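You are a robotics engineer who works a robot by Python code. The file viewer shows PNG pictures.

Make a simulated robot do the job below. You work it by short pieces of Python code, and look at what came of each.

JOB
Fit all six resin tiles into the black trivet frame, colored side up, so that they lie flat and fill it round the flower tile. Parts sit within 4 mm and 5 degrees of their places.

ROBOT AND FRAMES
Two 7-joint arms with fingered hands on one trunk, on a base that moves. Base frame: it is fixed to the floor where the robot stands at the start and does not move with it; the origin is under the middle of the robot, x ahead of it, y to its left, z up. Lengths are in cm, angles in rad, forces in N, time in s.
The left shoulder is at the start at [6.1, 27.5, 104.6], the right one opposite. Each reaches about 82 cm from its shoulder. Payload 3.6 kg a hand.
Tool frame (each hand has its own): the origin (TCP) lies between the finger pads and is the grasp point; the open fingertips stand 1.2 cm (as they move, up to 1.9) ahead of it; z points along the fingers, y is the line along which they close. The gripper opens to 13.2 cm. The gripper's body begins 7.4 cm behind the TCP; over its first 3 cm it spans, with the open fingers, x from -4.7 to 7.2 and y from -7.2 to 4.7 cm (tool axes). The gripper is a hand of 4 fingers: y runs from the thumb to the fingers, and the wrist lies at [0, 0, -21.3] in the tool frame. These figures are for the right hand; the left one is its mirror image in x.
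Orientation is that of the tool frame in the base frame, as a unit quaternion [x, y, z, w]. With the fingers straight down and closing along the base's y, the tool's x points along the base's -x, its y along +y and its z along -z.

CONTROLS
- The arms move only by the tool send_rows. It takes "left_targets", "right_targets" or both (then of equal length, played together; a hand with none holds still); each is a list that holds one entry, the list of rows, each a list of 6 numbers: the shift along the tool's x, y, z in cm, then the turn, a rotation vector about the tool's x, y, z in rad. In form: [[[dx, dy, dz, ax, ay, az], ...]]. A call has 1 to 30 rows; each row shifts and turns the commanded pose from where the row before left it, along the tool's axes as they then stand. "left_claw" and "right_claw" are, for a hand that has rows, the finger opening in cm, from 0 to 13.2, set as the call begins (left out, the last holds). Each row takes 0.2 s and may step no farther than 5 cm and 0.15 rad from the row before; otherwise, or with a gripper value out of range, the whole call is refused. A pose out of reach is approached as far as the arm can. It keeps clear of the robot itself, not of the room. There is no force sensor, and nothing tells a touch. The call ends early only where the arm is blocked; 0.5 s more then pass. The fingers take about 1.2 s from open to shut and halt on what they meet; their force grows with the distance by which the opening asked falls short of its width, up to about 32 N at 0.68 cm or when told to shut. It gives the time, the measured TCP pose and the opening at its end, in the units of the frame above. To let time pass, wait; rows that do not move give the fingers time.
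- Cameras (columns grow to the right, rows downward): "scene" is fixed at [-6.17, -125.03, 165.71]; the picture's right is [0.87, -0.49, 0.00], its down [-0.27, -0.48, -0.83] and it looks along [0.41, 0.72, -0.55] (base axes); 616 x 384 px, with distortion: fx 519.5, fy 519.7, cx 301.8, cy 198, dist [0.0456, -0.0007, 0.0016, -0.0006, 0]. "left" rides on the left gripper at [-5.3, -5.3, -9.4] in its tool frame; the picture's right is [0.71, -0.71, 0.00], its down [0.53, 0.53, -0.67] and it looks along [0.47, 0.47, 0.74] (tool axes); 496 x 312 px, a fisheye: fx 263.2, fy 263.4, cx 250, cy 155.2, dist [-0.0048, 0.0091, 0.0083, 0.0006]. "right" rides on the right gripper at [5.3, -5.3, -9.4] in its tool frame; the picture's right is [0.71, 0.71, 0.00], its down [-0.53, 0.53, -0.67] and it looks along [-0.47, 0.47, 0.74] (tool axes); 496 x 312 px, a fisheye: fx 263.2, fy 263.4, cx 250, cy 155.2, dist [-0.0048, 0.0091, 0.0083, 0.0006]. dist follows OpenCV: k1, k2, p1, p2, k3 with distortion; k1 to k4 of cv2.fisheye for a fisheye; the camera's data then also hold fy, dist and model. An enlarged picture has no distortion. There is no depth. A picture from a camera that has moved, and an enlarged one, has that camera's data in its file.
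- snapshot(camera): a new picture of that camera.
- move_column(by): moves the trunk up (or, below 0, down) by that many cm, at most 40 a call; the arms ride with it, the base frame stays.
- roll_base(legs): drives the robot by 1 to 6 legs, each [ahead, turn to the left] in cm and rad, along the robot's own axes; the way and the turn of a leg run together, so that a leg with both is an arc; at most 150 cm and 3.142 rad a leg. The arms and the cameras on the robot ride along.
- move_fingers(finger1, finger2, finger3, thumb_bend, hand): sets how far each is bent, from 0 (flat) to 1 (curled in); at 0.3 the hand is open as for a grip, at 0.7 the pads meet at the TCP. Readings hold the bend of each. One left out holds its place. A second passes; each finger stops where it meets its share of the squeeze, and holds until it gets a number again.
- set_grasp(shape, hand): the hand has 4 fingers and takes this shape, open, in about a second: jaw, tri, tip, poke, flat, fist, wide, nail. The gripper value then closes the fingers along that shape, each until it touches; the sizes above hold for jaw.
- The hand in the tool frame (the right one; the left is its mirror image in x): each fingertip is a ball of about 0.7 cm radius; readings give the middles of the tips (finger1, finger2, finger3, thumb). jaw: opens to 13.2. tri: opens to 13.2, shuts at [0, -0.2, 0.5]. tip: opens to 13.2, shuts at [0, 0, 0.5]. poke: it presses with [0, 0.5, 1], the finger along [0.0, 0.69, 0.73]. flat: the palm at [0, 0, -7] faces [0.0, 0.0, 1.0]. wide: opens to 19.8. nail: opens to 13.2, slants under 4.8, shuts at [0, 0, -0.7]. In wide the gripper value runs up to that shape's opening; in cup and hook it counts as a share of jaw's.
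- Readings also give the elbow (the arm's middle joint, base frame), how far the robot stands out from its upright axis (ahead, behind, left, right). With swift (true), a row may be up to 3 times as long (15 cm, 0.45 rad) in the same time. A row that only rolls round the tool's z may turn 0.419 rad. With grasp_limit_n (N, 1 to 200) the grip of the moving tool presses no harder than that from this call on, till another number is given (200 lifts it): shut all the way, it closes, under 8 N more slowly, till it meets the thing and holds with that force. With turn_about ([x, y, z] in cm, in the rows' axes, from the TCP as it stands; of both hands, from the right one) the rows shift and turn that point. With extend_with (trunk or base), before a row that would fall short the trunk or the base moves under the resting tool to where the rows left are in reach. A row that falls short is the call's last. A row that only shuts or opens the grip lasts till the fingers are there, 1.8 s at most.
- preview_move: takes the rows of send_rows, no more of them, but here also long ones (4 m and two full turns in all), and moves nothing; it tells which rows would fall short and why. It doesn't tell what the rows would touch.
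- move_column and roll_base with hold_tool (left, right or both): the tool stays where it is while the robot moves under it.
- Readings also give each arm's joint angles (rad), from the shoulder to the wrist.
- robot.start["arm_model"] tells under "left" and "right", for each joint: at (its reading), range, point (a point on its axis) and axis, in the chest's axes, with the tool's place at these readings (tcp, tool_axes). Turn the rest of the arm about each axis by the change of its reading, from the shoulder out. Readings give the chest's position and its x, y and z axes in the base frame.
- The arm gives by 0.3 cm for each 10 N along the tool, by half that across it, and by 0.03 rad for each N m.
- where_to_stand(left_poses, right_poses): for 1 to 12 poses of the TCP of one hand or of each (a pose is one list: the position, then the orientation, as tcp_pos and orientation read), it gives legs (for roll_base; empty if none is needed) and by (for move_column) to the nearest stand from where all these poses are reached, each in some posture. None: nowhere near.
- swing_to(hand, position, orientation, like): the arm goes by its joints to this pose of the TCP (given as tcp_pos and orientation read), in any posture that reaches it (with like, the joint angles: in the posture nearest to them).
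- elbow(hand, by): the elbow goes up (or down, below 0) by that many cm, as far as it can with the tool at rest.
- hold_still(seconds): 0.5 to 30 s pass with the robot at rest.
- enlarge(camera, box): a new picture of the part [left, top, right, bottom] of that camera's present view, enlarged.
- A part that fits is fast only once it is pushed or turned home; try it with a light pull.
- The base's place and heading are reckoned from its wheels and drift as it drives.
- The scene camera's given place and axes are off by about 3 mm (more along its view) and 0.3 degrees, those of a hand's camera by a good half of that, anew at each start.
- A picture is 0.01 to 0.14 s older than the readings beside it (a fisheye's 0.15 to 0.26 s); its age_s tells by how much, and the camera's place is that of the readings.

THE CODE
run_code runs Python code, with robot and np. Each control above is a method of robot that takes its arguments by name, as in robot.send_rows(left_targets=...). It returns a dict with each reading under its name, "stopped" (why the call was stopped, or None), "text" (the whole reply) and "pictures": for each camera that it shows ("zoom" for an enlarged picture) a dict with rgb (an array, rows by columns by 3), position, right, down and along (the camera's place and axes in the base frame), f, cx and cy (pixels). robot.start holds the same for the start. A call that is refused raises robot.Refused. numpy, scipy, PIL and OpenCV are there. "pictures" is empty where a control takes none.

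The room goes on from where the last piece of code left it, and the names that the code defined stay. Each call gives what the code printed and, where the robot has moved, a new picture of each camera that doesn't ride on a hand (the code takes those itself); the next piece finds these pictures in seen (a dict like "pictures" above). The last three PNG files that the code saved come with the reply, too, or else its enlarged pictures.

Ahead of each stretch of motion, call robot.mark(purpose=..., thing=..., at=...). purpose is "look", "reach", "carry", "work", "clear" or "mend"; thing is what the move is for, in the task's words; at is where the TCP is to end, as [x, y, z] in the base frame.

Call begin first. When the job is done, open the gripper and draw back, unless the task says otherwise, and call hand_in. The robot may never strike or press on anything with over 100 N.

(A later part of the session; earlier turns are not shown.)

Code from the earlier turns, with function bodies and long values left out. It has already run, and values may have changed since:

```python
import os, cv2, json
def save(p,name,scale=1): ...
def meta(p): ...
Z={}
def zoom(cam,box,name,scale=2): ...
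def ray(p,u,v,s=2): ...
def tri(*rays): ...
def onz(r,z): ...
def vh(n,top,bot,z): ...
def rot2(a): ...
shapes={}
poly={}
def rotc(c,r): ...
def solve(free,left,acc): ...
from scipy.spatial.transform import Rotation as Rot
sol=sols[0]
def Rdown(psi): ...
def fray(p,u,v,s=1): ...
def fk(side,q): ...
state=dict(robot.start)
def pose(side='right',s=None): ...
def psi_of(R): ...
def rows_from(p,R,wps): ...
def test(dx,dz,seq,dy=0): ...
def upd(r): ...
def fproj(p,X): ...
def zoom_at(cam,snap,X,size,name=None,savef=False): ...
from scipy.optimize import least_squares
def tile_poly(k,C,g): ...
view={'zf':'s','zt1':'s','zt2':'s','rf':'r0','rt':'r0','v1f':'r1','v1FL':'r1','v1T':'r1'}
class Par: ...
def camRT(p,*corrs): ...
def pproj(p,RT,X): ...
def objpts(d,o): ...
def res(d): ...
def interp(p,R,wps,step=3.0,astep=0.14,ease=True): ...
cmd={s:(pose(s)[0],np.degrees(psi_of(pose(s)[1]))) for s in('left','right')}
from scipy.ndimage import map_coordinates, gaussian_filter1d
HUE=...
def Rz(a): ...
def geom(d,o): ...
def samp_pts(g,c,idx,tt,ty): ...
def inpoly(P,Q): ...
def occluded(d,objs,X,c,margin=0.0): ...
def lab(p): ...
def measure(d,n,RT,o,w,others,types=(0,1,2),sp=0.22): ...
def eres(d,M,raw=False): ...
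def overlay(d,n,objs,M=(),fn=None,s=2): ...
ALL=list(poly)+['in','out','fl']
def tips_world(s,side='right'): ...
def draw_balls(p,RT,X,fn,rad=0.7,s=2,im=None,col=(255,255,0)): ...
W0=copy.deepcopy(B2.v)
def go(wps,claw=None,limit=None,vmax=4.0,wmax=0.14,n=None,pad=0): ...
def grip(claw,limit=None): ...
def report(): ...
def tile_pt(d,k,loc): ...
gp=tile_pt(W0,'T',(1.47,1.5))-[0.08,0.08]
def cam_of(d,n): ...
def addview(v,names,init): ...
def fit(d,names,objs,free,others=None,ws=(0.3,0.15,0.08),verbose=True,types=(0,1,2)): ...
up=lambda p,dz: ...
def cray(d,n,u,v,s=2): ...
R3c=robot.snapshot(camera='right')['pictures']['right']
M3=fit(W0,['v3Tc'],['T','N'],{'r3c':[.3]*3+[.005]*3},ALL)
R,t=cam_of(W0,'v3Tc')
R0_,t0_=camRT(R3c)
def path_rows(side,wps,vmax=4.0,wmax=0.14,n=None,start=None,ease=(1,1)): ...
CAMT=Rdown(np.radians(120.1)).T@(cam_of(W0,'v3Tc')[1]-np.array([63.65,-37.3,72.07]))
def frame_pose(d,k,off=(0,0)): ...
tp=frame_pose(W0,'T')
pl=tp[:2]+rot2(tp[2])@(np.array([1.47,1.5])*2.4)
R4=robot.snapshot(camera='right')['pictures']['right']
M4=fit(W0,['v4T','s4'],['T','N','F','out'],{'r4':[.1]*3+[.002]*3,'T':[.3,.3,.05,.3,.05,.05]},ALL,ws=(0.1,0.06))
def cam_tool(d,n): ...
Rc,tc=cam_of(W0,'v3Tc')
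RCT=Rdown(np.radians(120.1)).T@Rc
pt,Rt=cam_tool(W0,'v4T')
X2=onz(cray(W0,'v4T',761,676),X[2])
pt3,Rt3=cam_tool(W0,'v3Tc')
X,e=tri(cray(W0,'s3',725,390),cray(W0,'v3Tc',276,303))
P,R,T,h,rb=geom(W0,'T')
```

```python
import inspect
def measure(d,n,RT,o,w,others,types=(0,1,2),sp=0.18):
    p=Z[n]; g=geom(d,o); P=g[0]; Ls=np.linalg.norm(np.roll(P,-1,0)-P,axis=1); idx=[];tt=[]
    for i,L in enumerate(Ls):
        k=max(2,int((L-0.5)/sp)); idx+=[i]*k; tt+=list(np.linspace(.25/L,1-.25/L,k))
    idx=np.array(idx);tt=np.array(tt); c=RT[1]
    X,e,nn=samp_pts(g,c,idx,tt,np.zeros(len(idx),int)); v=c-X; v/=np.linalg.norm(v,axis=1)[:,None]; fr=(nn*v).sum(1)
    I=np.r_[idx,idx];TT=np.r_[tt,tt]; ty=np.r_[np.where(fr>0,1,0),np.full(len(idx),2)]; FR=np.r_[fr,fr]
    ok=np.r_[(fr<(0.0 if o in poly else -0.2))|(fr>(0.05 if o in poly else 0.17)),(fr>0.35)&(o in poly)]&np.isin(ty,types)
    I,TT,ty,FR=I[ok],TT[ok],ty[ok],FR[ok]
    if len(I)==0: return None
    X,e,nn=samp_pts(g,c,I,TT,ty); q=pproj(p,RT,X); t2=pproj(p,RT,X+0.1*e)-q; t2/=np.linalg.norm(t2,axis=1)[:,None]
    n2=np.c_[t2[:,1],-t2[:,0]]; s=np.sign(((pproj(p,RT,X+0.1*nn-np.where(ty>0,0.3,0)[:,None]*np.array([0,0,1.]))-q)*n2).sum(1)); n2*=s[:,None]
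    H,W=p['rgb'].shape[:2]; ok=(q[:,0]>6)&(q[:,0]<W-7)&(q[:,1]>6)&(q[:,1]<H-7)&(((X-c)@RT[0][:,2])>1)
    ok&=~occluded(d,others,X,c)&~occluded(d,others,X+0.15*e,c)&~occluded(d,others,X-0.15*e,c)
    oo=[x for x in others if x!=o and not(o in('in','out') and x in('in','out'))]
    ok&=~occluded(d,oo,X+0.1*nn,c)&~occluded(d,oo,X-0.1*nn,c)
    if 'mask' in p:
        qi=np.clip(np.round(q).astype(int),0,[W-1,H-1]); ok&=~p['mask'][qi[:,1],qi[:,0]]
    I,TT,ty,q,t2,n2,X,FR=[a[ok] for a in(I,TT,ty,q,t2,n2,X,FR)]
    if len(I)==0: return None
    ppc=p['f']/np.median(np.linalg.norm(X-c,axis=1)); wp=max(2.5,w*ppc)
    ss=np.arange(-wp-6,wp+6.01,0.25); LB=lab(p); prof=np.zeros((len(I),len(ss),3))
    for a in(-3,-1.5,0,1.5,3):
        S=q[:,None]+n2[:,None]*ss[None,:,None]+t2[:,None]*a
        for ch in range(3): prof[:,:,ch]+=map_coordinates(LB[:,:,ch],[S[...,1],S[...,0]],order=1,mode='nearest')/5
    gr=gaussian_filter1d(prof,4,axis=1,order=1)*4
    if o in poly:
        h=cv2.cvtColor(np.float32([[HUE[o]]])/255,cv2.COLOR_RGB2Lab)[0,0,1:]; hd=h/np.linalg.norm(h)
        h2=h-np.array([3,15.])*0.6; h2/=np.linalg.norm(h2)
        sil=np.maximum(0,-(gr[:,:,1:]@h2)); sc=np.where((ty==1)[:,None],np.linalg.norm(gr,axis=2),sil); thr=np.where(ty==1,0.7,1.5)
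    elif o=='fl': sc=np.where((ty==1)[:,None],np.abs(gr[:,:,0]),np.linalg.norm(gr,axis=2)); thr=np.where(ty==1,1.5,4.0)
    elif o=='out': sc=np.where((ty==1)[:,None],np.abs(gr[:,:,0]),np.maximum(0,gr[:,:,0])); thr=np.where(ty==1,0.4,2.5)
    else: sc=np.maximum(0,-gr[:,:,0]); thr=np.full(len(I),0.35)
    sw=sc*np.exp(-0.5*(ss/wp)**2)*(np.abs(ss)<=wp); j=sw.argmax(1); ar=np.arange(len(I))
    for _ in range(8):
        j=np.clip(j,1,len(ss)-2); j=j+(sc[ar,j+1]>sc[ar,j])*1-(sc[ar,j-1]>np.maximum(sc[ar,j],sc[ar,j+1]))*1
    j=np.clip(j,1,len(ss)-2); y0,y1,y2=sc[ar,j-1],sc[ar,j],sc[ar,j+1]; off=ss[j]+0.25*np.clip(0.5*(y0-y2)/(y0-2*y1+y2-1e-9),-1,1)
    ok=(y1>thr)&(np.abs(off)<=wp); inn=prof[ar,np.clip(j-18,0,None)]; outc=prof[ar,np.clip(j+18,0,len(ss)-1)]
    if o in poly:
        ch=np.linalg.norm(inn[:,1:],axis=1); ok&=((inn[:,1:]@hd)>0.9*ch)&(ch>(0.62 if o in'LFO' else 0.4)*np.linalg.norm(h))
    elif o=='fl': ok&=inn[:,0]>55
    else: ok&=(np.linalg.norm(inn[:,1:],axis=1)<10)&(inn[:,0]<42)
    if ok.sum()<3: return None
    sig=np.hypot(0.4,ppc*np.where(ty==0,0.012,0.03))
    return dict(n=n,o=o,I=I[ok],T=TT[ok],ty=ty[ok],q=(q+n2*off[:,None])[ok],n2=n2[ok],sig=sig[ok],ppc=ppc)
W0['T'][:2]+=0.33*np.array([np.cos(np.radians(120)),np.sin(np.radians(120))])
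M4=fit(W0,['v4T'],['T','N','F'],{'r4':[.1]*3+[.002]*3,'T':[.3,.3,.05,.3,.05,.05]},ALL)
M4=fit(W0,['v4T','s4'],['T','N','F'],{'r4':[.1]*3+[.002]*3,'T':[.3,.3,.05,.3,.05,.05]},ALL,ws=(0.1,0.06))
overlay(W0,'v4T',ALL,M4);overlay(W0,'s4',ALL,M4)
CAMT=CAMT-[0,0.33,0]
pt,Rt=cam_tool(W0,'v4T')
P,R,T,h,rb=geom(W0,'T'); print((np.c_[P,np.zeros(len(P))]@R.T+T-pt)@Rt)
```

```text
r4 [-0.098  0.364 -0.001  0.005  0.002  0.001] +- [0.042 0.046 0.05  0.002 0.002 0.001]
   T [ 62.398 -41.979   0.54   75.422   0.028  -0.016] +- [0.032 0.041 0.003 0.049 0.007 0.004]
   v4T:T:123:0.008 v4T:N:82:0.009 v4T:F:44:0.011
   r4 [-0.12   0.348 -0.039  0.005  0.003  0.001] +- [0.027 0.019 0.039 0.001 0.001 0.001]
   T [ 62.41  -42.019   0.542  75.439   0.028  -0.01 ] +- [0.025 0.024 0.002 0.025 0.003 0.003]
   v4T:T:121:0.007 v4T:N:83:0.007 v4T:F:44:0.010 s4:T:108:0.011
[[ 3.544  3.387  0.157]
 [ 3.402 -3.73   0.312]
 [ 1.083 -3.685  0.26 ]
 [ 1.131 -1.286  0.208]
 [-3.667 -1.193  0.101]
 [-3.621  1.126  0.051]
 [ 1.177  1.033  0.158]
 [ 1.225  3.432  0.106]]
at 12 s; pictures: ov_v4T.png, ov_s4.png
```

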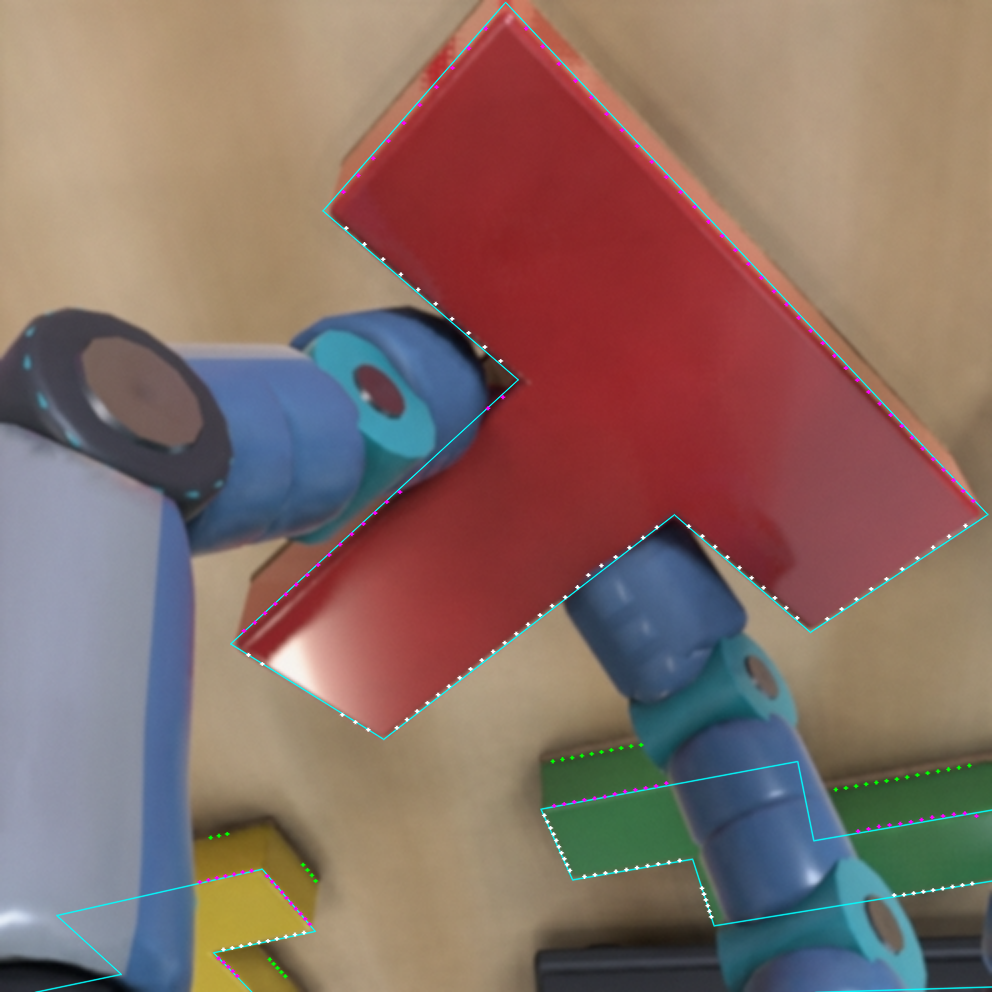

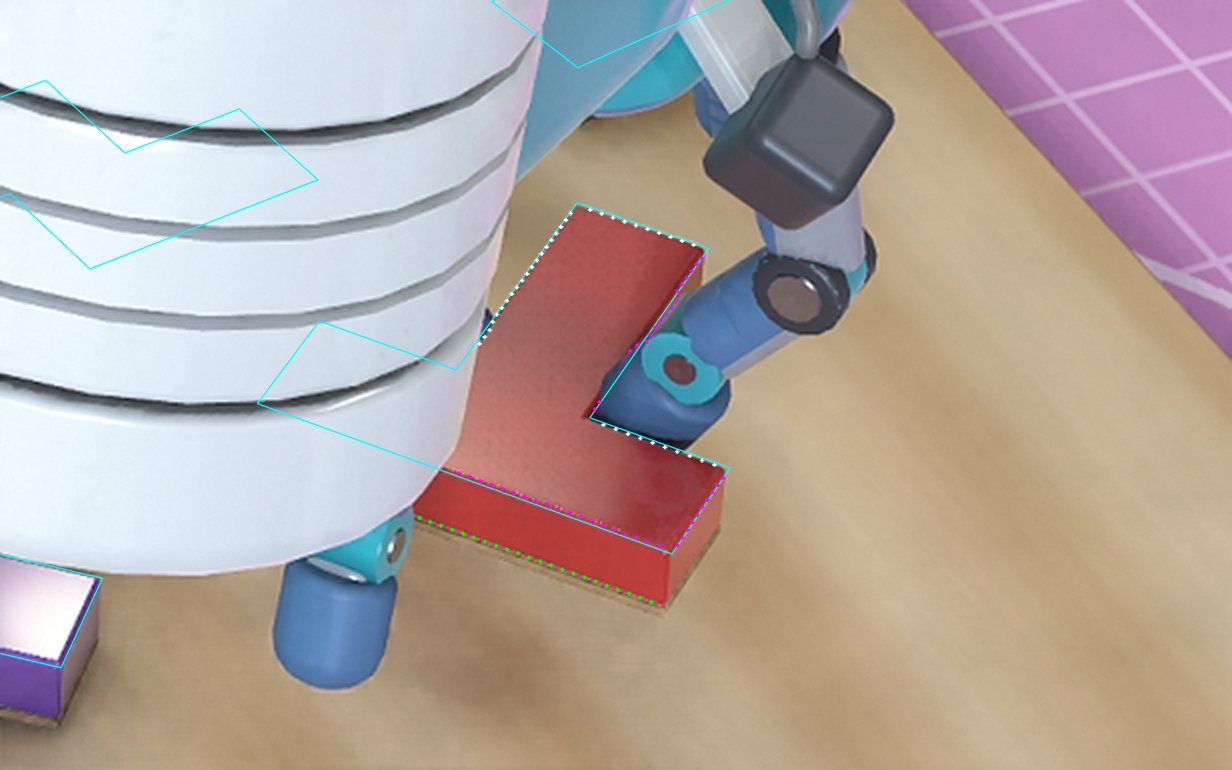

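```python
def Rof(c): return Rdown(np.radians(c[3]))@Rot.from_rotvec([c[4],c[5],0]).as_matrix()
def vec_of(p,R,psi_near):
    r=least_squares(lambda x:Rot.from_matrix(Rof([0,0,0,*x]).T@R).as_rotvec(),[psi_near+((np.degrees(psi_of(R))-psi_near+180)%360-180),0,0],xtol=1e-12,ftol=1e-12,gtol=1e-12)
    return np.r_[p,r.x]
CM=np.r_[cmd['right'][0],cmd['right'][1],0,0]
def prow(wps,vmax=4.0,wmax=0.14,ease=(1,1),start=None):
    P=np.array([CM if start is None else start]+list(wps),float); vm=np.broadcast_to(vmax,len(wps))
    seg=np.maximum(np.linalg.norm(np.diff(P[:,:3],axis=0),axis=1)/vm,np.radians(np.abs(np.diff(P[:,3])))/wmax)+1e-6
    s=np.r_[0,np.cumsum(seg)]; a=[0.5]*ease[0]; b=[0.6,0.25] if ease[1] else []
    if s[-1]<0.7: w=np.array([0.7,0.3])
    else: w=np.array(a+[1.]*max(0,int(np.ceil(s[-1]-sum(a)-sum(b))))+b)
    t=np.r_[0,np.cumsum(w)]/w.sum()*s[-1]; Q=np.stack([np.interp(t,s,P[:,i]) for i in range(6)],1)
    return rows_from(Q[0,:3],Rof(Q[0]),[(q[:3],Rof(q)) for q in Q[1:]]),Q[-1]
def report():
    p,R=pose(); print('t',state['clock'],'cmd',CM,'| read',vec_of(p,R,CM[3]),'w',state['right_gripper_width'],'q',state['right_joint angles'],'tips',state['right_fingertips'][1],state['right_fingertips'][3])
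def go(wps,claw=None,limit=None,pad=1,**k):
    global CM
    rows,end=prow(wps,**k); rows+=[[0]*6]*pad; kw={}
    if claw is not None: kw['right_claw']=claw
    if limit is not None: kw['grasp_limit_n']=limit
    r=upd(robot.send_rows(right_targets=[rows],**kw)); CM=end; report()
    if r['stopped'] or 'short' in r['text']: print(r['text'])
    return r
def prev(wps,**k):
    rows,_=prow(wps,**k); print(len(rows),robot.preview_move(right_targets=[rows])['text'].split('\n')[0])
def target_tile(k,off=(0,0),dz=0,dyaw=0):
    v=frame_pose(W0,k,off); d=dict(W0); 
    c=(np.array(shapes[k])+.5).mean(0)*2.4
    v[:2]+=rot2(v[2])@c-rot2(v[2]+dyaw)@c; v[2]+=dyaw
    d[k]=np.r_[v,ZTOP+dz,0,0]; return d
ZTOP=W0['fl'][2]
def cmd_for(k,n,off=(0,0),dz=0,level=1.0,base=None):
    """command that brings held tile k (as fitted in picture n) to its place + offset"""
    base=CM if base is None else base
    _,Rt,Tt,_,_=geom(W0,k); _,Rd,Td,_,_=geom(target_tile(k,off,dz),k); pt,Rtool=cam_tool(W0,n)
    D=Rd@Rt.T; rv=Rot.from_matrix(D).as_rotvec()
    if level<1:
        yaw=np.arctan2(D[1,0]-D[0,1],D[0,0]+D[1,1]); rem=Rot.from_matrix(Rz(-yaw)@D).as_rotvec(); D=Rz(yaw)@Rot.from_rotvec(rem*level).as_matrix()
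    c3=np.r_[(np.array(shapes[k])+.5).mean(0)*2.4,-0.9]
    p2=(Td+Rd@c3)+D@(pt-(Tt+Rt@c3))
    return vec_of(base[:3]+p2-pt,D@Rof(base),base[3]+np.degrees(rv[2]))
def tile_err(k,d=None):
    d=d or W0; P,R,T,_,_=geom(d,k); _,Rd,Td,_,_=geom(target_tile(k),k); c3=np.r_[(np.array(shapes[k])+.5).mean(0)*2.4,0]
    F=Rz(d['fr'][2]); e=F.T@(T+R@c3-Td-Rd@c3); rv=F.T@Rot.from_matrix(R@Rd.T).as_rotvec()
    zs=(np.c_[P,np.zeros(len(P))]@R.T+T)[:,2]-ZTOP
    print(f'{k}: du {e[0]:.3f} dv {e[1]:.3f} dz {e[2]:.3f} ({zs.min():.2f}..{zs.max():.2f}) yaw {np.degrees(rv[2]):.2f} deg tilt {np.degrees(rv[:2])}'); return e,rv
def hold_offset(k,n):
    _,R,T,_,_=geom(W0,k); Rc,tc=cam_of(W0,n); return Rc.T@R,Rc.T@(T-tc)
def set_pose6(k,R,T):
    yaw=np.arctan2(R[1,0]-R[0,1],R[0,0]+R[1,1]); rv=Rot.from_matrix(R@Rz(-yaw)).as_rotvec(); c3=np.r_[(np.array(shapes[k])+.5).mean(0)*2.4,0]
    t=T+R@c3-Rz(yaw)@c3; W0[k]=np.array([t[0],t[1],yaw,t[2],rv[0],rv[1]])
HOLD=hold_offset('T','v4T')
c1=cmd_for('T','v4T',off=(0.1,-0.1),dz=1.1); print(c1)
mid=c1.copy(); mid[2]=75.9; mid[:2]+=(CM[:2]-c1[:2])*0.06
prev([mid,c1],vmax=[4,1.5])
```

```text
[60.118 -8.426 74.084 77.842  0.019  0.023]
11 every row is in reach
at 12 s; pictures: scene
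```

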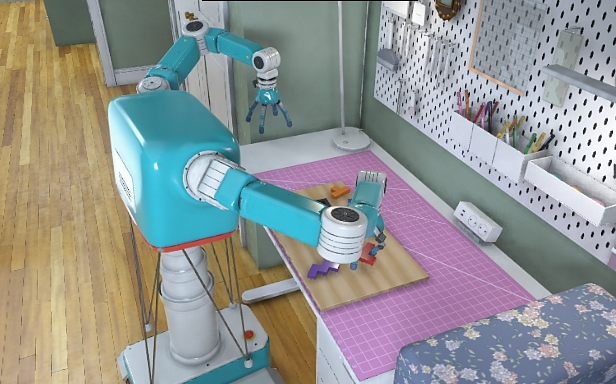

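```python
go([mid,c1],vmax=[4,1.5])
NV=[4]
def look(k=None,spots=(),size=200,left=True,leftspot=None):
    """pictures at rest; initial camera pose from the last fitted offset"""
    NV[0]+=1; i=NV[0]; S=robot.snapshot(camera='right')['pictures']['right']; names=[]
    for j,(X,sz) in enumerate(spots):
        n=f'v{i}_{j}'; zoom_at('right',S,X,sz,n); names.append(n)
    addview(f'r{i}',names,[-0.1,0.35,0,0.004,0.003,0.001]); ln=[]
    if left:
        SL=robot.snapshot(camera='left')['pictures']['left']; n=f'l{i}_0'; zoom_at('left',SL,leftspot[0] if leftspot else [61.6,-12.2,72.5],leftspot[1] if leftspot else 90,n); ln=[n]
        addview(f'l{i}',ln,W0[LASTL[0]]); LASTL[0]=f'l{i}'
    Z[f'snap{i}']=S
    return f'r{i}',names,ln
LASTL=['l3']
def fpt(u,v,z): return np.r_[W0['fr'][:2]+rot2(W0['fr'][2])@(np.array([u,v])-[6,7.2]),z]
v,ns,ln=look('T',[(CM[:3]+[0,0,-0.5],210),(fpt(9,11,72.3),170),(fpt(1,5,72.5),150)])
save(Z['snap5'],'a.png',2); save(Z[ns[0]],'b.png',2); save(Z[ln[0]],'c.png',2)
```

```text
t 17.0 cmd [60.118 -8.426 74.084 77.842  0.019  0.023] | read [60.16  -8.42  74.05  77.94   0.017  0.024] w 0.0 q [2.307, 0.323, -2.403, 1.939, -0.815, 0.438, 3.007] tips [0.01, 0.31, 0.57] [-0.01, -0.38, 0.5]
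at 17 s; pictures: scene, a.png, b.png, c.png
```

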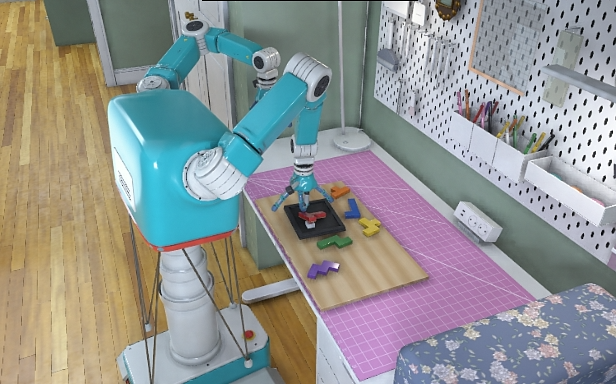

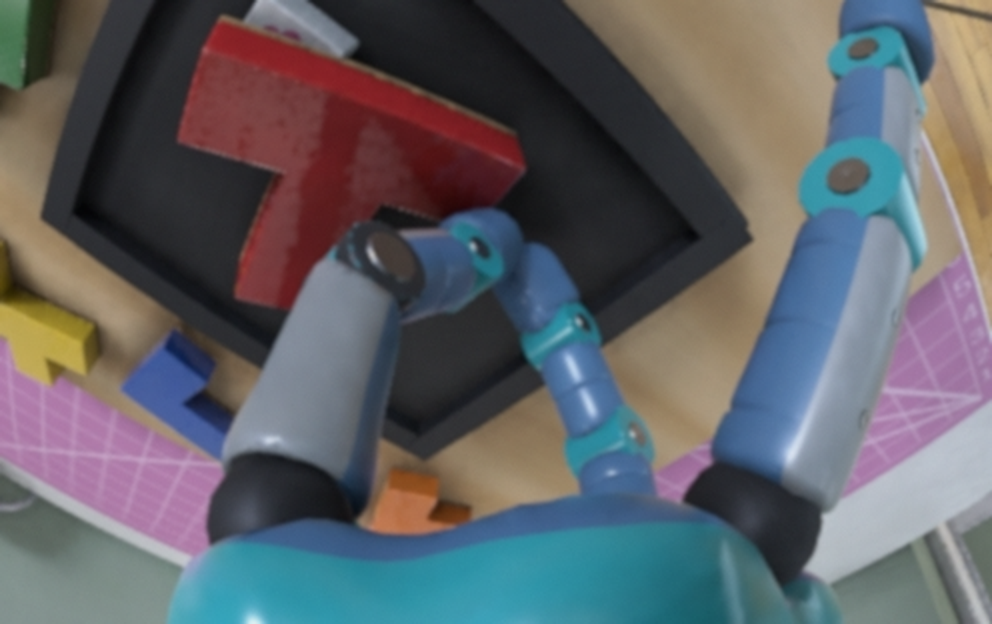

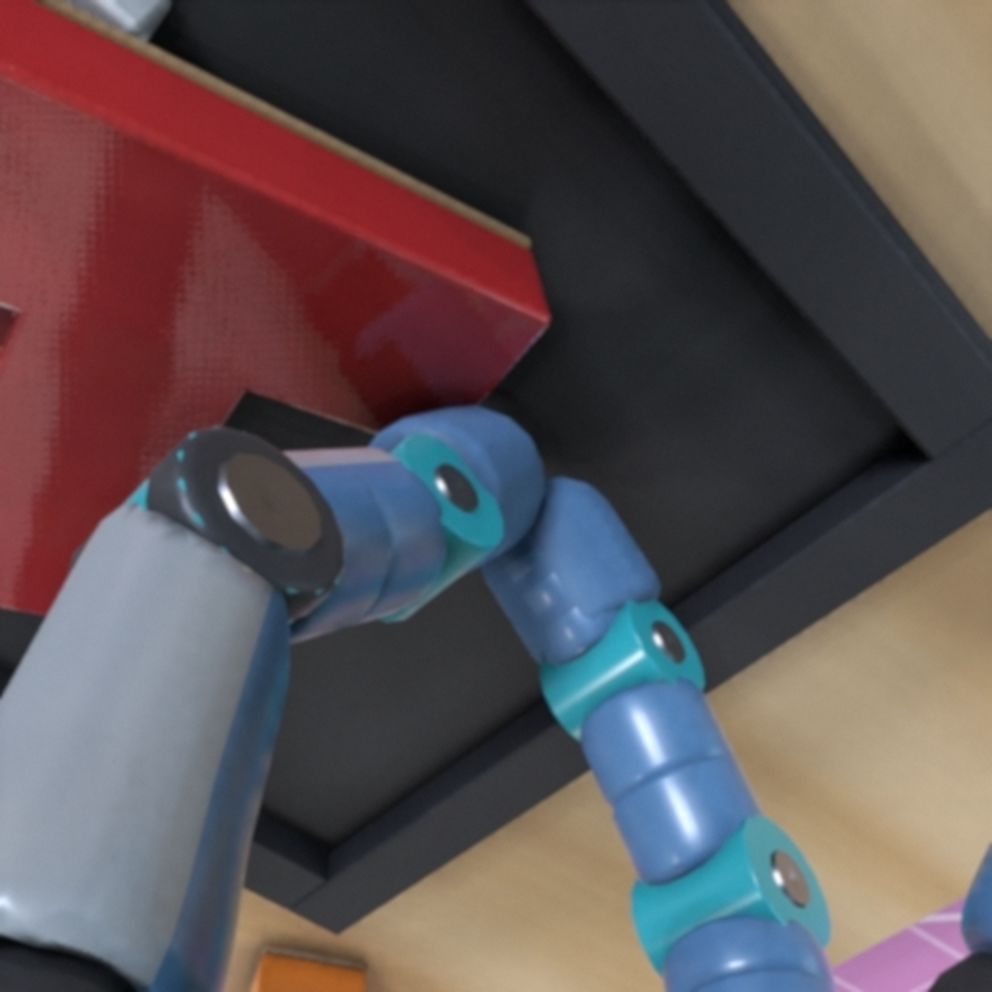

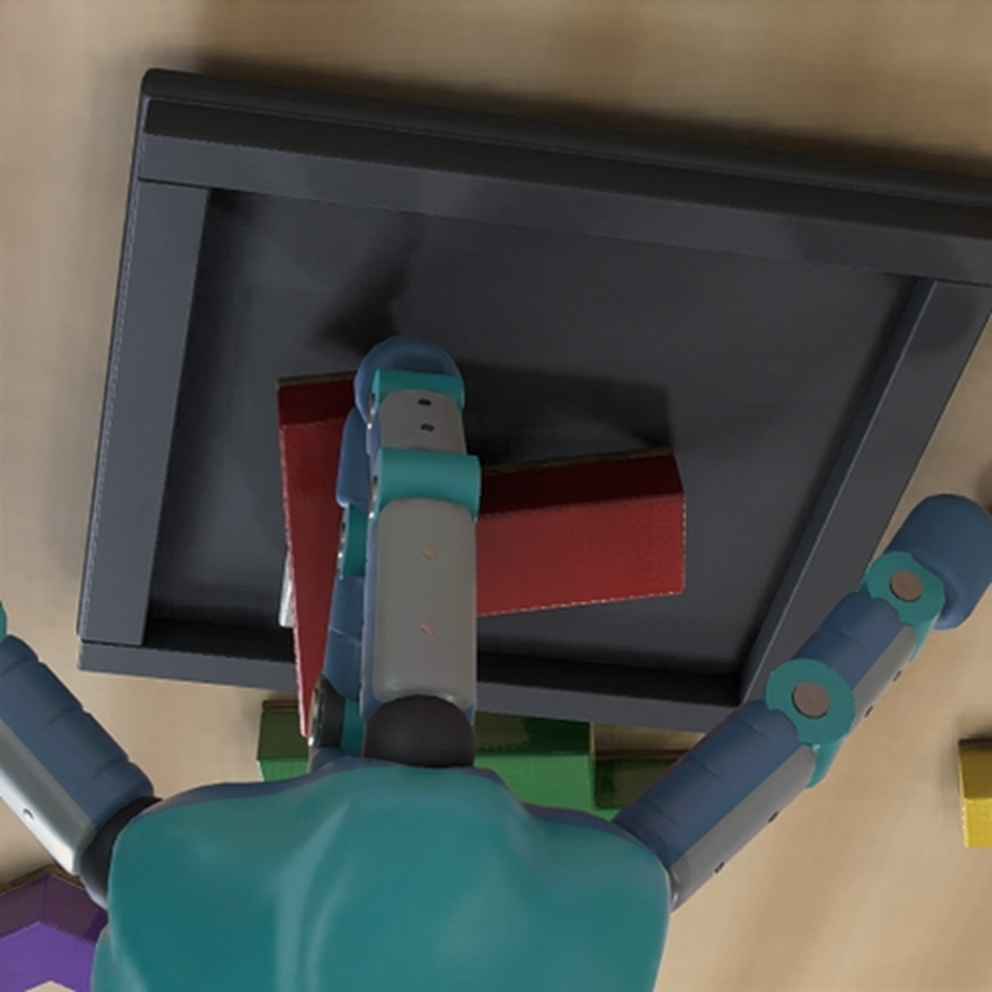

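```python
ST=[o for o in ALL if o!='T']
Ml=fit(W0,ln,['in','out','N','F'],{view[ln[0]]:[.2]*3+[.003]*3},ST)
Mr=fit(W0,ns,['in','out','L','F','O'],{v:[.2]*3+[.004]*3},ST,ws=(0.4,0.2,0.1))
pt,Rt=cam_tool(W0,ns[0]); print('tool',vec_of(pt,Rt,78))
SL=robot.snapshot(camera='left')['pictures']['left']
tw=pt+np.array(state['right_fingertips'])@Rt.T; print(state['right_fingertips'])
for nm,i in(('lf3',2),('lf1',0)):
    zoom_at('left',SL,tw[i]+[0,0,1.5],50,nm); view[nm]=view[ln[0]]; draw_balls(Z[nm],cam_of(W0,nm),tw,nm+'.png')
zoom('scene',[268,180,348,240],'s5'); view['s5']='s'; draw_balls(Z['s5'],cam_of(W0,'s5'),tw,'s5.png');
```

```text
l5 [ 0.044 -0.257  0.224  0.003  0.     0.001] +- [0.104 0.045 0.148 0.002 0.002 0.001]
   l5_0:in:180:0.014 l5_0:out:142:0.012 l5_0:N:21:0.014
   r5 [ 0.012 -0.013 -0.217  0.002  0.005  0.001] +- [0.054 0.026 0.093 0.001 0.003 0.001]
   v5_0:in:59:0.011 v5_0:out:71:0.003 v5_0:O:10:0.004 v5_1:in:53:0.011 v5_1:out:58:0.001 v5_1:L:3:0.007 v5_1:O:23:0.008
tool [59.954 -8.288 74.154 77.857  0.015  0.021]
[[9.18, 0.02, -0.62], [0.01, 0.31, 0.57], [-9.19, -0.05, -0.62], [-0.01, -0.38, 0.5]]
s5 (385, 616, 3) {'position': array([  -6.17, -125.03,  165.71]), 'right': array([ 0.87 , -0.493,  0.   ]), 'down': array([-0.273, -0.481, -0.833]), 'along': array([ 0.411,  0.725, -0.553]), 'f': 3334.7, 'cx': 268.0, 'cy': 115.6, 'age_s': 0.029}
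at 17 s; pictures: lf3.png, lf1.png, s5.png
```

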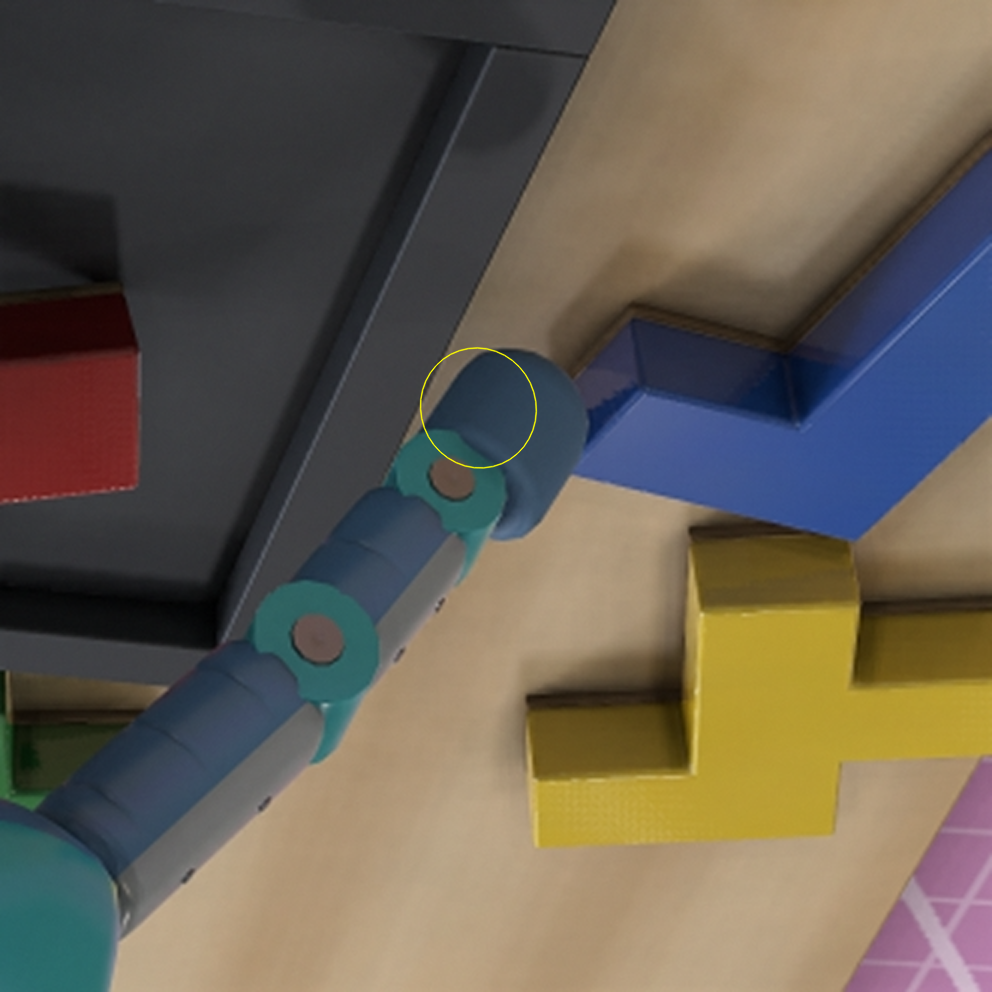

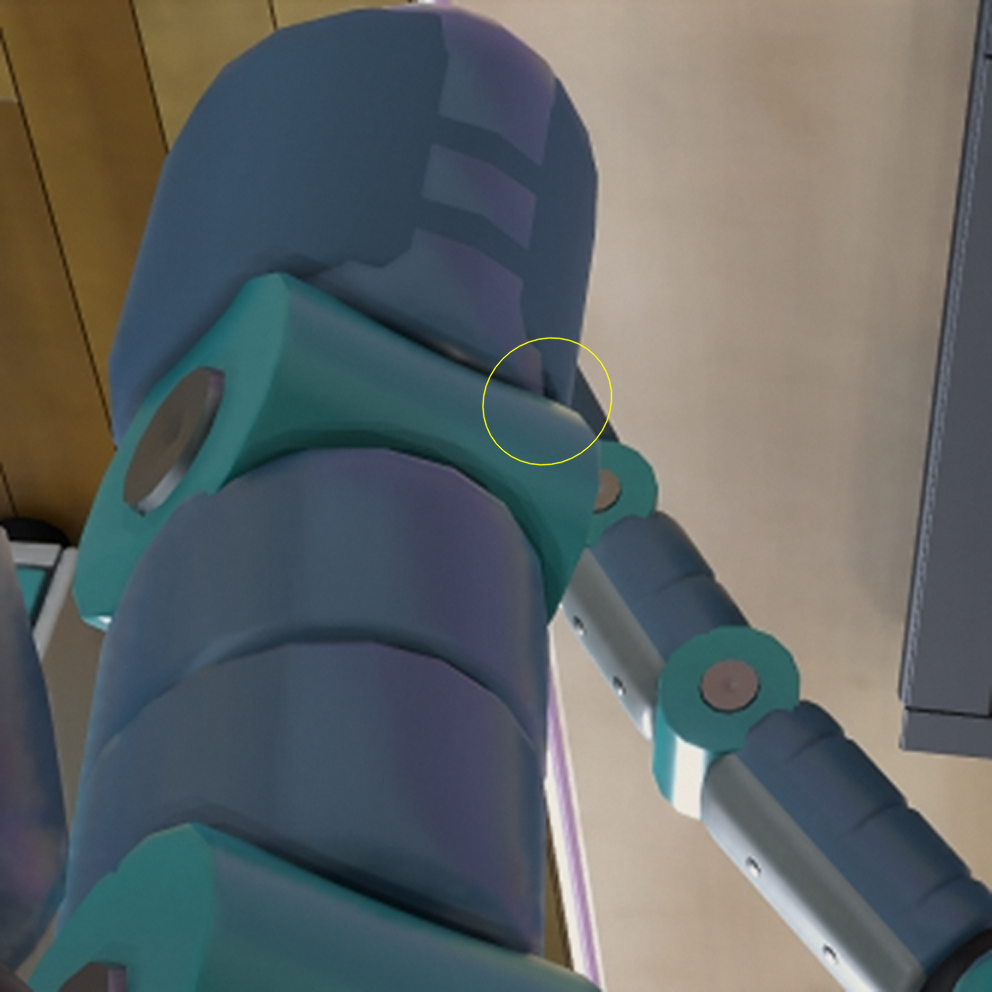

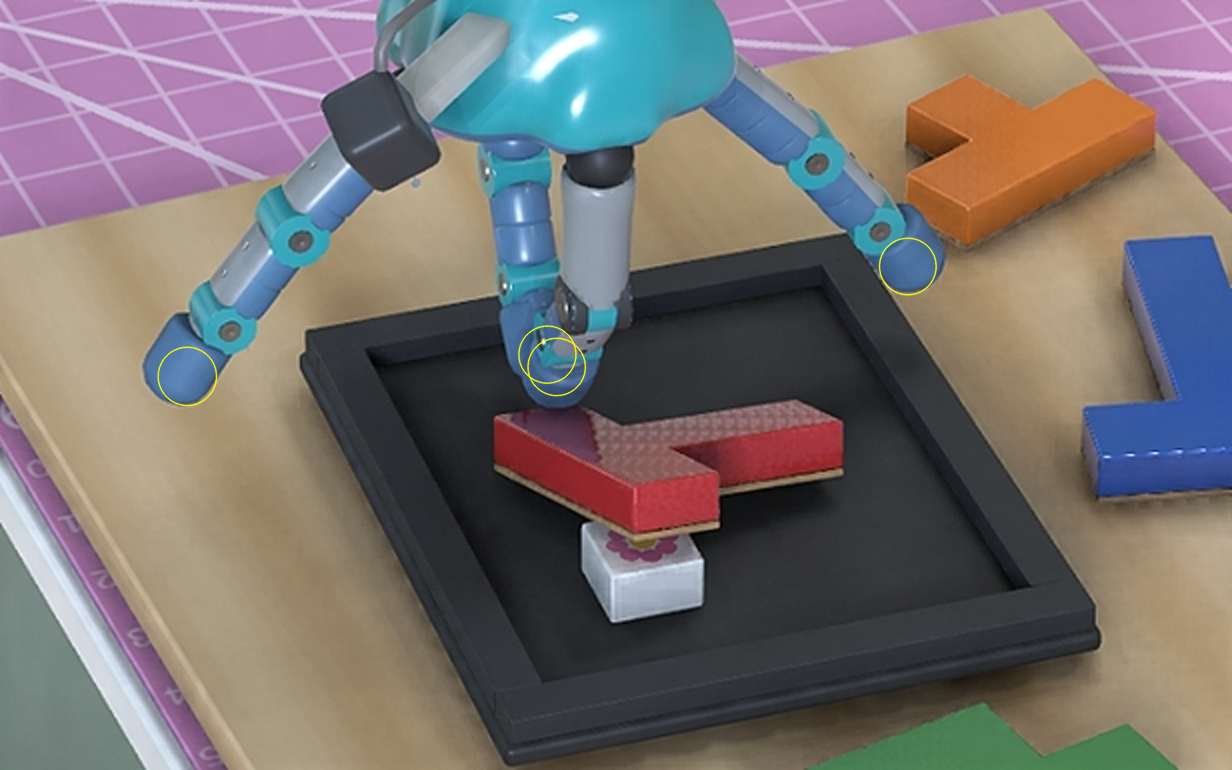

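```python
PO=[('s5',1,636,486),('s5',2,718,471),('s5',0,495,416),('s5',4,843,420),('s5',5,797,401),('l5_0',5,684,492),('l5_0',4,683,591),('l5_0',0,280,425),('v5_0',0,550,320),('v5_0',6,247,391)]
Pp=Par(); Pp.v=dict(W0); Pp.add('T',[57.5,-15.5,0.05,73.5,-0.25,0])
def pr(d):
    P,R,T,_,_=geom(d,'T'); X=np.c_[P,np.zeros(len(P))]@R.T+T
    return np.concatenate([pproj(Z[n],cam_of(d,n),X[i])[0]-((np.array([u,v])+.5)/2-.5) for n,i,u,v in PO])
r=Pp.solve(pr,free=['T']); print(Pp.v['T'],pr(Pp.v)); W0['T']=Pp.v['T']
Ms=fit(W0,['s5',ln[0]]+ns,ALL,{'T':[.3,.3,.05,.3,.05,.05],'r5':[.1]*3+[.003]*3,'l5':[.1]*3+[.003]*3},ALL,ws=(0.15,0.08))
P,R,T,h,rb=geom(W0,'T'); F=Rz(W0['fr'][2]); X=np.c_[P,np.zeros(len(P))]@R.T+T
tof=lambda X:(X-np.r_[W0['fr'][:2],0])@Rz(W0['fr'][2])+[6,7.2,0]
print(tof(X)); print('bottom',tof(X-1.3*R[:,2])[:,2], 'normal',F.T@R[:,2],np.degrees(np.arccos(R[2,2])))
overlay(W0,'s5',ALL,Ms)
pt,Rt=cam_tool(W0,ns[0]); print('tool',vec_of(pt,Rt,78))
def onplane(r,p0,n): o,d=r; return o+d*((p0-o)@n)/(d@n)
for nm,n,q,y in(('f3 distal L','lf3',(452,479),.75),('f3 mid L','lf3',(318,638),.8),('f1 mid L','lf1',(730,685),.8),('f3 distal S','s5',(880,232),-.75),('f3 mid S','s5',(817,163),-.8),('f1 distal S','s5',(229,331),-.75),('f1 mid S','s5',(300,241),-.8)):
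    print(nm,Rt.T@(onplane(cray(W0,n,*q),pt+Rt[:,1]*y,Rt[:,1])-pt))
for nm,q in(('thumb',(456,487)),('f2',(667,641))): print(nm,Rt.T@(onplane(cray(W0,'v5_0',*q),pt+Rt[:,0]*0.75,Rt[:,0])-pt))
print(state['right_elbow'])
```

```text
[ 57.703 -16.222  -0.017  73.811  -0.313   0.157] [-0.522 -0.114  1.59   0.513 -1.289  1.788  0.648  1.139 -0.683  0.322 -0.119  0.046  0.37   1.118 -0.554  0.074 -0.235  0.153  0.516  1.103]
   T [ 57.722 -16.221  -0.012  73.835  -0.293   0.156] +- [0.012 0.013 0.002 0.009 0.003 0.002]
   r5 [ 0.011 -0.016 -0.103  0.     0.005  0.001] +- [0.025 0.014 0.018 0.001 0.001 0.001]
   l5 [-0.009 -0.237  0.168  0.004  0.001  0.001] +- [0.057 0.026 0.054 0.001 0.001 0.001]
   s5:N:47:0.008 s5:T:72:0.017 s5:O:148:0.008 s5:L:99:0.012 s5:in:268:0.005 s5:out:316:0.022 s5:fl:11:0.026 l5_0:W:13:0.021 l5_0:N:22:0.015 l5_0:T:83:0.011 l5_0:in:179:0.012 l5_0:out:141:0.009 v5_0:T:70:0.037 v5_0:O:10:0.009 v5_0:in:59:0.013 v5_0:out:69:0.004 v5_1:T:35:0.025 v5_1:O:24:0.011 v5_1:in:53:0.013 v5_1:out:58:0.001 v5_2:T:107:0.034 v5_2:fl:9:0.014
[[ 1.675  9.317 73.193]
 [ 3.098  2.653 75.256]
 [ 5.361  3.028 74.909]
 [ 4.881  5.275 74.213]
 [ 9.563  6.052 73.495]
 [ 9.1    8.224 72.823]
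 [ 4.418  7.446 73.541]
 [ 3.938  9.693 72.846]]
bottom [71.965 74.027 73.68  72.984 72.266 71.594 72.312 71.617] normal [0.093 0.312 0.945] 19.029647055669656
tool [60.033 -8.246 74.078 77.825  0.014  0.02 ]
f3 distal L [-8.377  0.75  -2.249]
f3 mid L [-6.573  0.8   -4.451]
f1 mid L [ 6.629  0.8   -4.511]
f3 distal S [-8.101 -0.75  -2.239]
f3 mid S [-6.36  -0.8   -4.541]
f1 distal S [ 8.376 -0.75  -2.279]
f1 mid S [ 6.626 -0.8   -4.543]
thumb [ 0.75  -1.524 -1.054]
f2 [ 0.75   1.758 -0.725]
[54.69, -20.54, 121.04]
at 17 s; pictures: ov_s5.png
```

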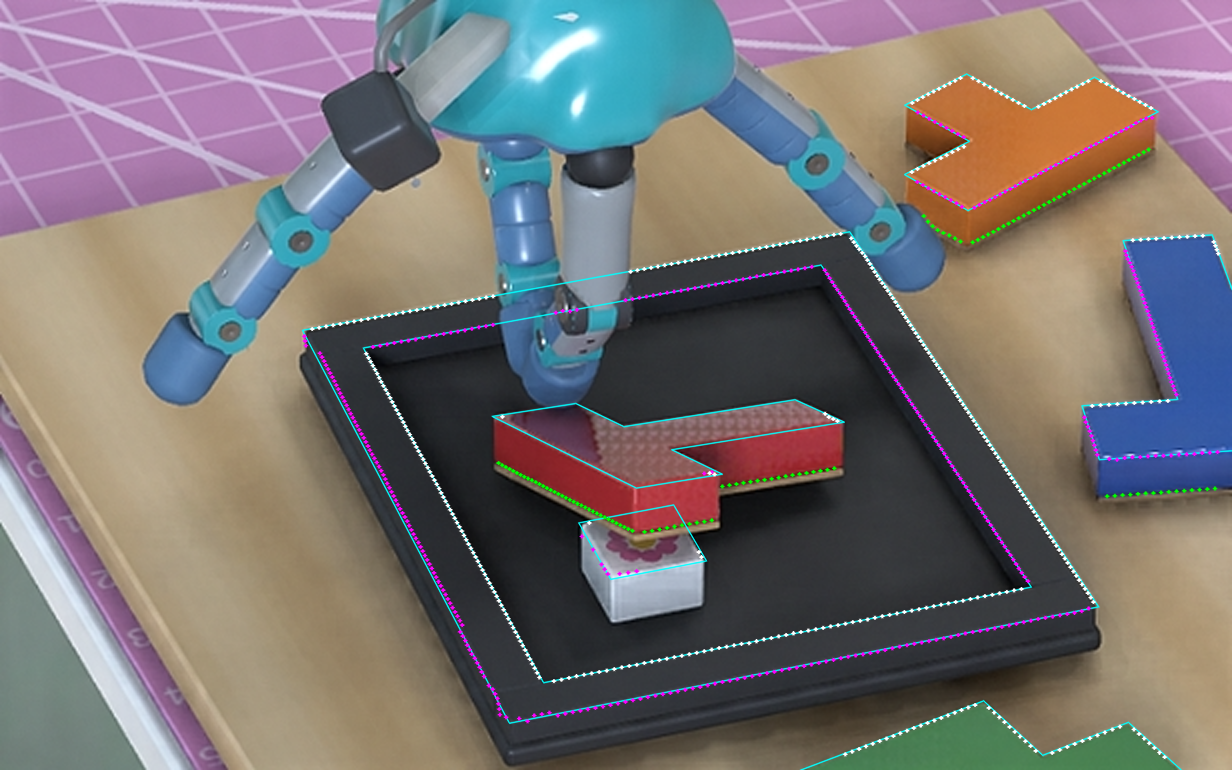

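```python
def grasp_pose(k,loc,axis,depth,psi_near,back=0.0):
    """tool pose (world model) for a pinch at local point loc (cells), closing along local axis (0:x,1:y); ball centres `depth` under the top"""
    P,R,T,h,rb=geom(W0,k); z=-R[:,2]; y=R[:,axis]
    if np.cos(np.arctan2(y[1],y[0])-np.radians(psi_near))<0: y=-y
    Rg=np.stack([np.cross(y,z),y,z],1); p=T+R@np.r_[np.array(loc)*2.4,0]+z*(depth-0.52-back)
    return vec_of(p,Rg,psi_near)
pre=grasp_pose('T',(1.5,1.5),1,0.52,269,back=2.6); g=grasp_pose('T',(1.5,1.5),1,0.52,269); print(pre,g)
up1=CM.copy(); up1[2]=77.5; up1[3]+=12
up2=pre.copy(); up2[2]+=1.5; up2[3]-=25; up2[4:]*=0.6
prev([up1,up2,pre],vmax=[2,2,1.5],wmax=0.14)
rows,_=prow([up1,up2,pre],vmax=[2,2,1.5],wmax=0.14); print(np.linalg.norm(np.array(rows)[:,3:],axis=1).max())
print(robot.preview_move(right_targets=[rows])['text'])
```

```text
[ 61.751 -11.936  76.15  269.326  -0.295  -0.152] [ 61.353 -12.685  73.692 269.326  -0.295  -0.152]
26 every row is in reach
0.1447333371636845
every row is in reach
right fingertips at the last pose, as now bent (base frame): [[70.9, -12.1, 75.4], [61.6, -12.4, 75.8], [52.7, -11.5, 78.1], [61.6, -11.7, 75.6]]
at 17 s; pictures: scene
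```

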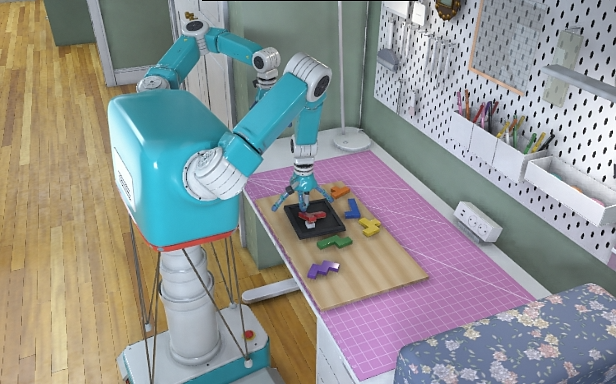

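```python
robot.mark(purpose='mend',thing='red T tile',at=[*map(float,g[:3])])
go([up1],vmax=2,ease=(1,0),pad=0)
go([up2,pre],vmax=[2,1.5],claw=3.6)
def init_from_tool(v,names):
    """start the camera estimate from the commanded pose"""
    R=Rof(CM); Rc=R@RCT; tc=CM[:3]+R@CAMT; R0_,t0_=camRT(Z[names[0]])
    W0[v]=np.r_[R0_.T@(tc-t0_),Rot.from_matrix(R0_.T@Rc).as_rotvec()]
v,ns,ln=look('T',[(g[:3],200),(fpt(3,1,72.3),150),(fpt(10,2,72.3),150)])
W0[v]=np.array([-0.05,0.15,-0.05,0.002,0.004,0.001])
M=fit(W0,ns,ALL,{v:[.3]*3+[.005]*3},ALL,ws=(0.6,0.3,0.15,0.08))
print('tool',vec_of(*cam_tool(W0,ns[0]),CM[3]),'want',pre,state['right_elbow'])
save(Z[f'snap{NV[0]}'],'a.png',2); overlay(W0,ns[0],ALL,M)
```

```text
t 18.1 cmd [60.118 -8.426 77.5   89.842  0.019  0.023] | read [60.11  -8.35  77.54  90.115  0.018  0.024] w 0.0 q [2.344, 0.419, -2.334, 1.969, -0.85, 0.548, 2.82] tips [0.01, 0.31, 0.57] [-0.01, -0.38, 0.5]
t 23.6 cmd [ 61.751 -11.936  76.15  269.326  -0.295  -0.152] | read [ 61.62  -11.94   76.23  269.419  -0.294  -0.159] w 3.55 q [1.902, 0.546, -1.902, 1.745, -1.213, 1.288, -0.171] tips [-0.03, 2.49, 0.48] [-0.03, -2.45, 0.48]
   r6 [-0.359  0.009 -0.152 -0.002  0.004 -0.002] +- [0.015 0.015 0.02  0.001 0.001 0.001]
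   v6_0:W:31:0.028 v6_0:N:65:0.028 v6_0:T:99:0.016 v6_0:in:4:0.031 v6_0:out:13:0.020 v6_1:W:15:0.062 v6_1:N:16:0.007 v6_1:T:60:0.009 v6_1:in:22:0.019 v6_1:out:24:0.008 v6_2:N:83:0.021 v6_2:T:51:0.014 v6_2:in:17:0.034 v6_2:out:8:0.014
tool [ 61.422 -11.785  76.232 269.321  -0.3    -0.164] want [ 61.751 -11.936  76.15  269.326  -0.295  -0.152] [59.07, -29.19, 112.22]
at 24 s; pictures: scene, a.png, ov_v6_0.png
```

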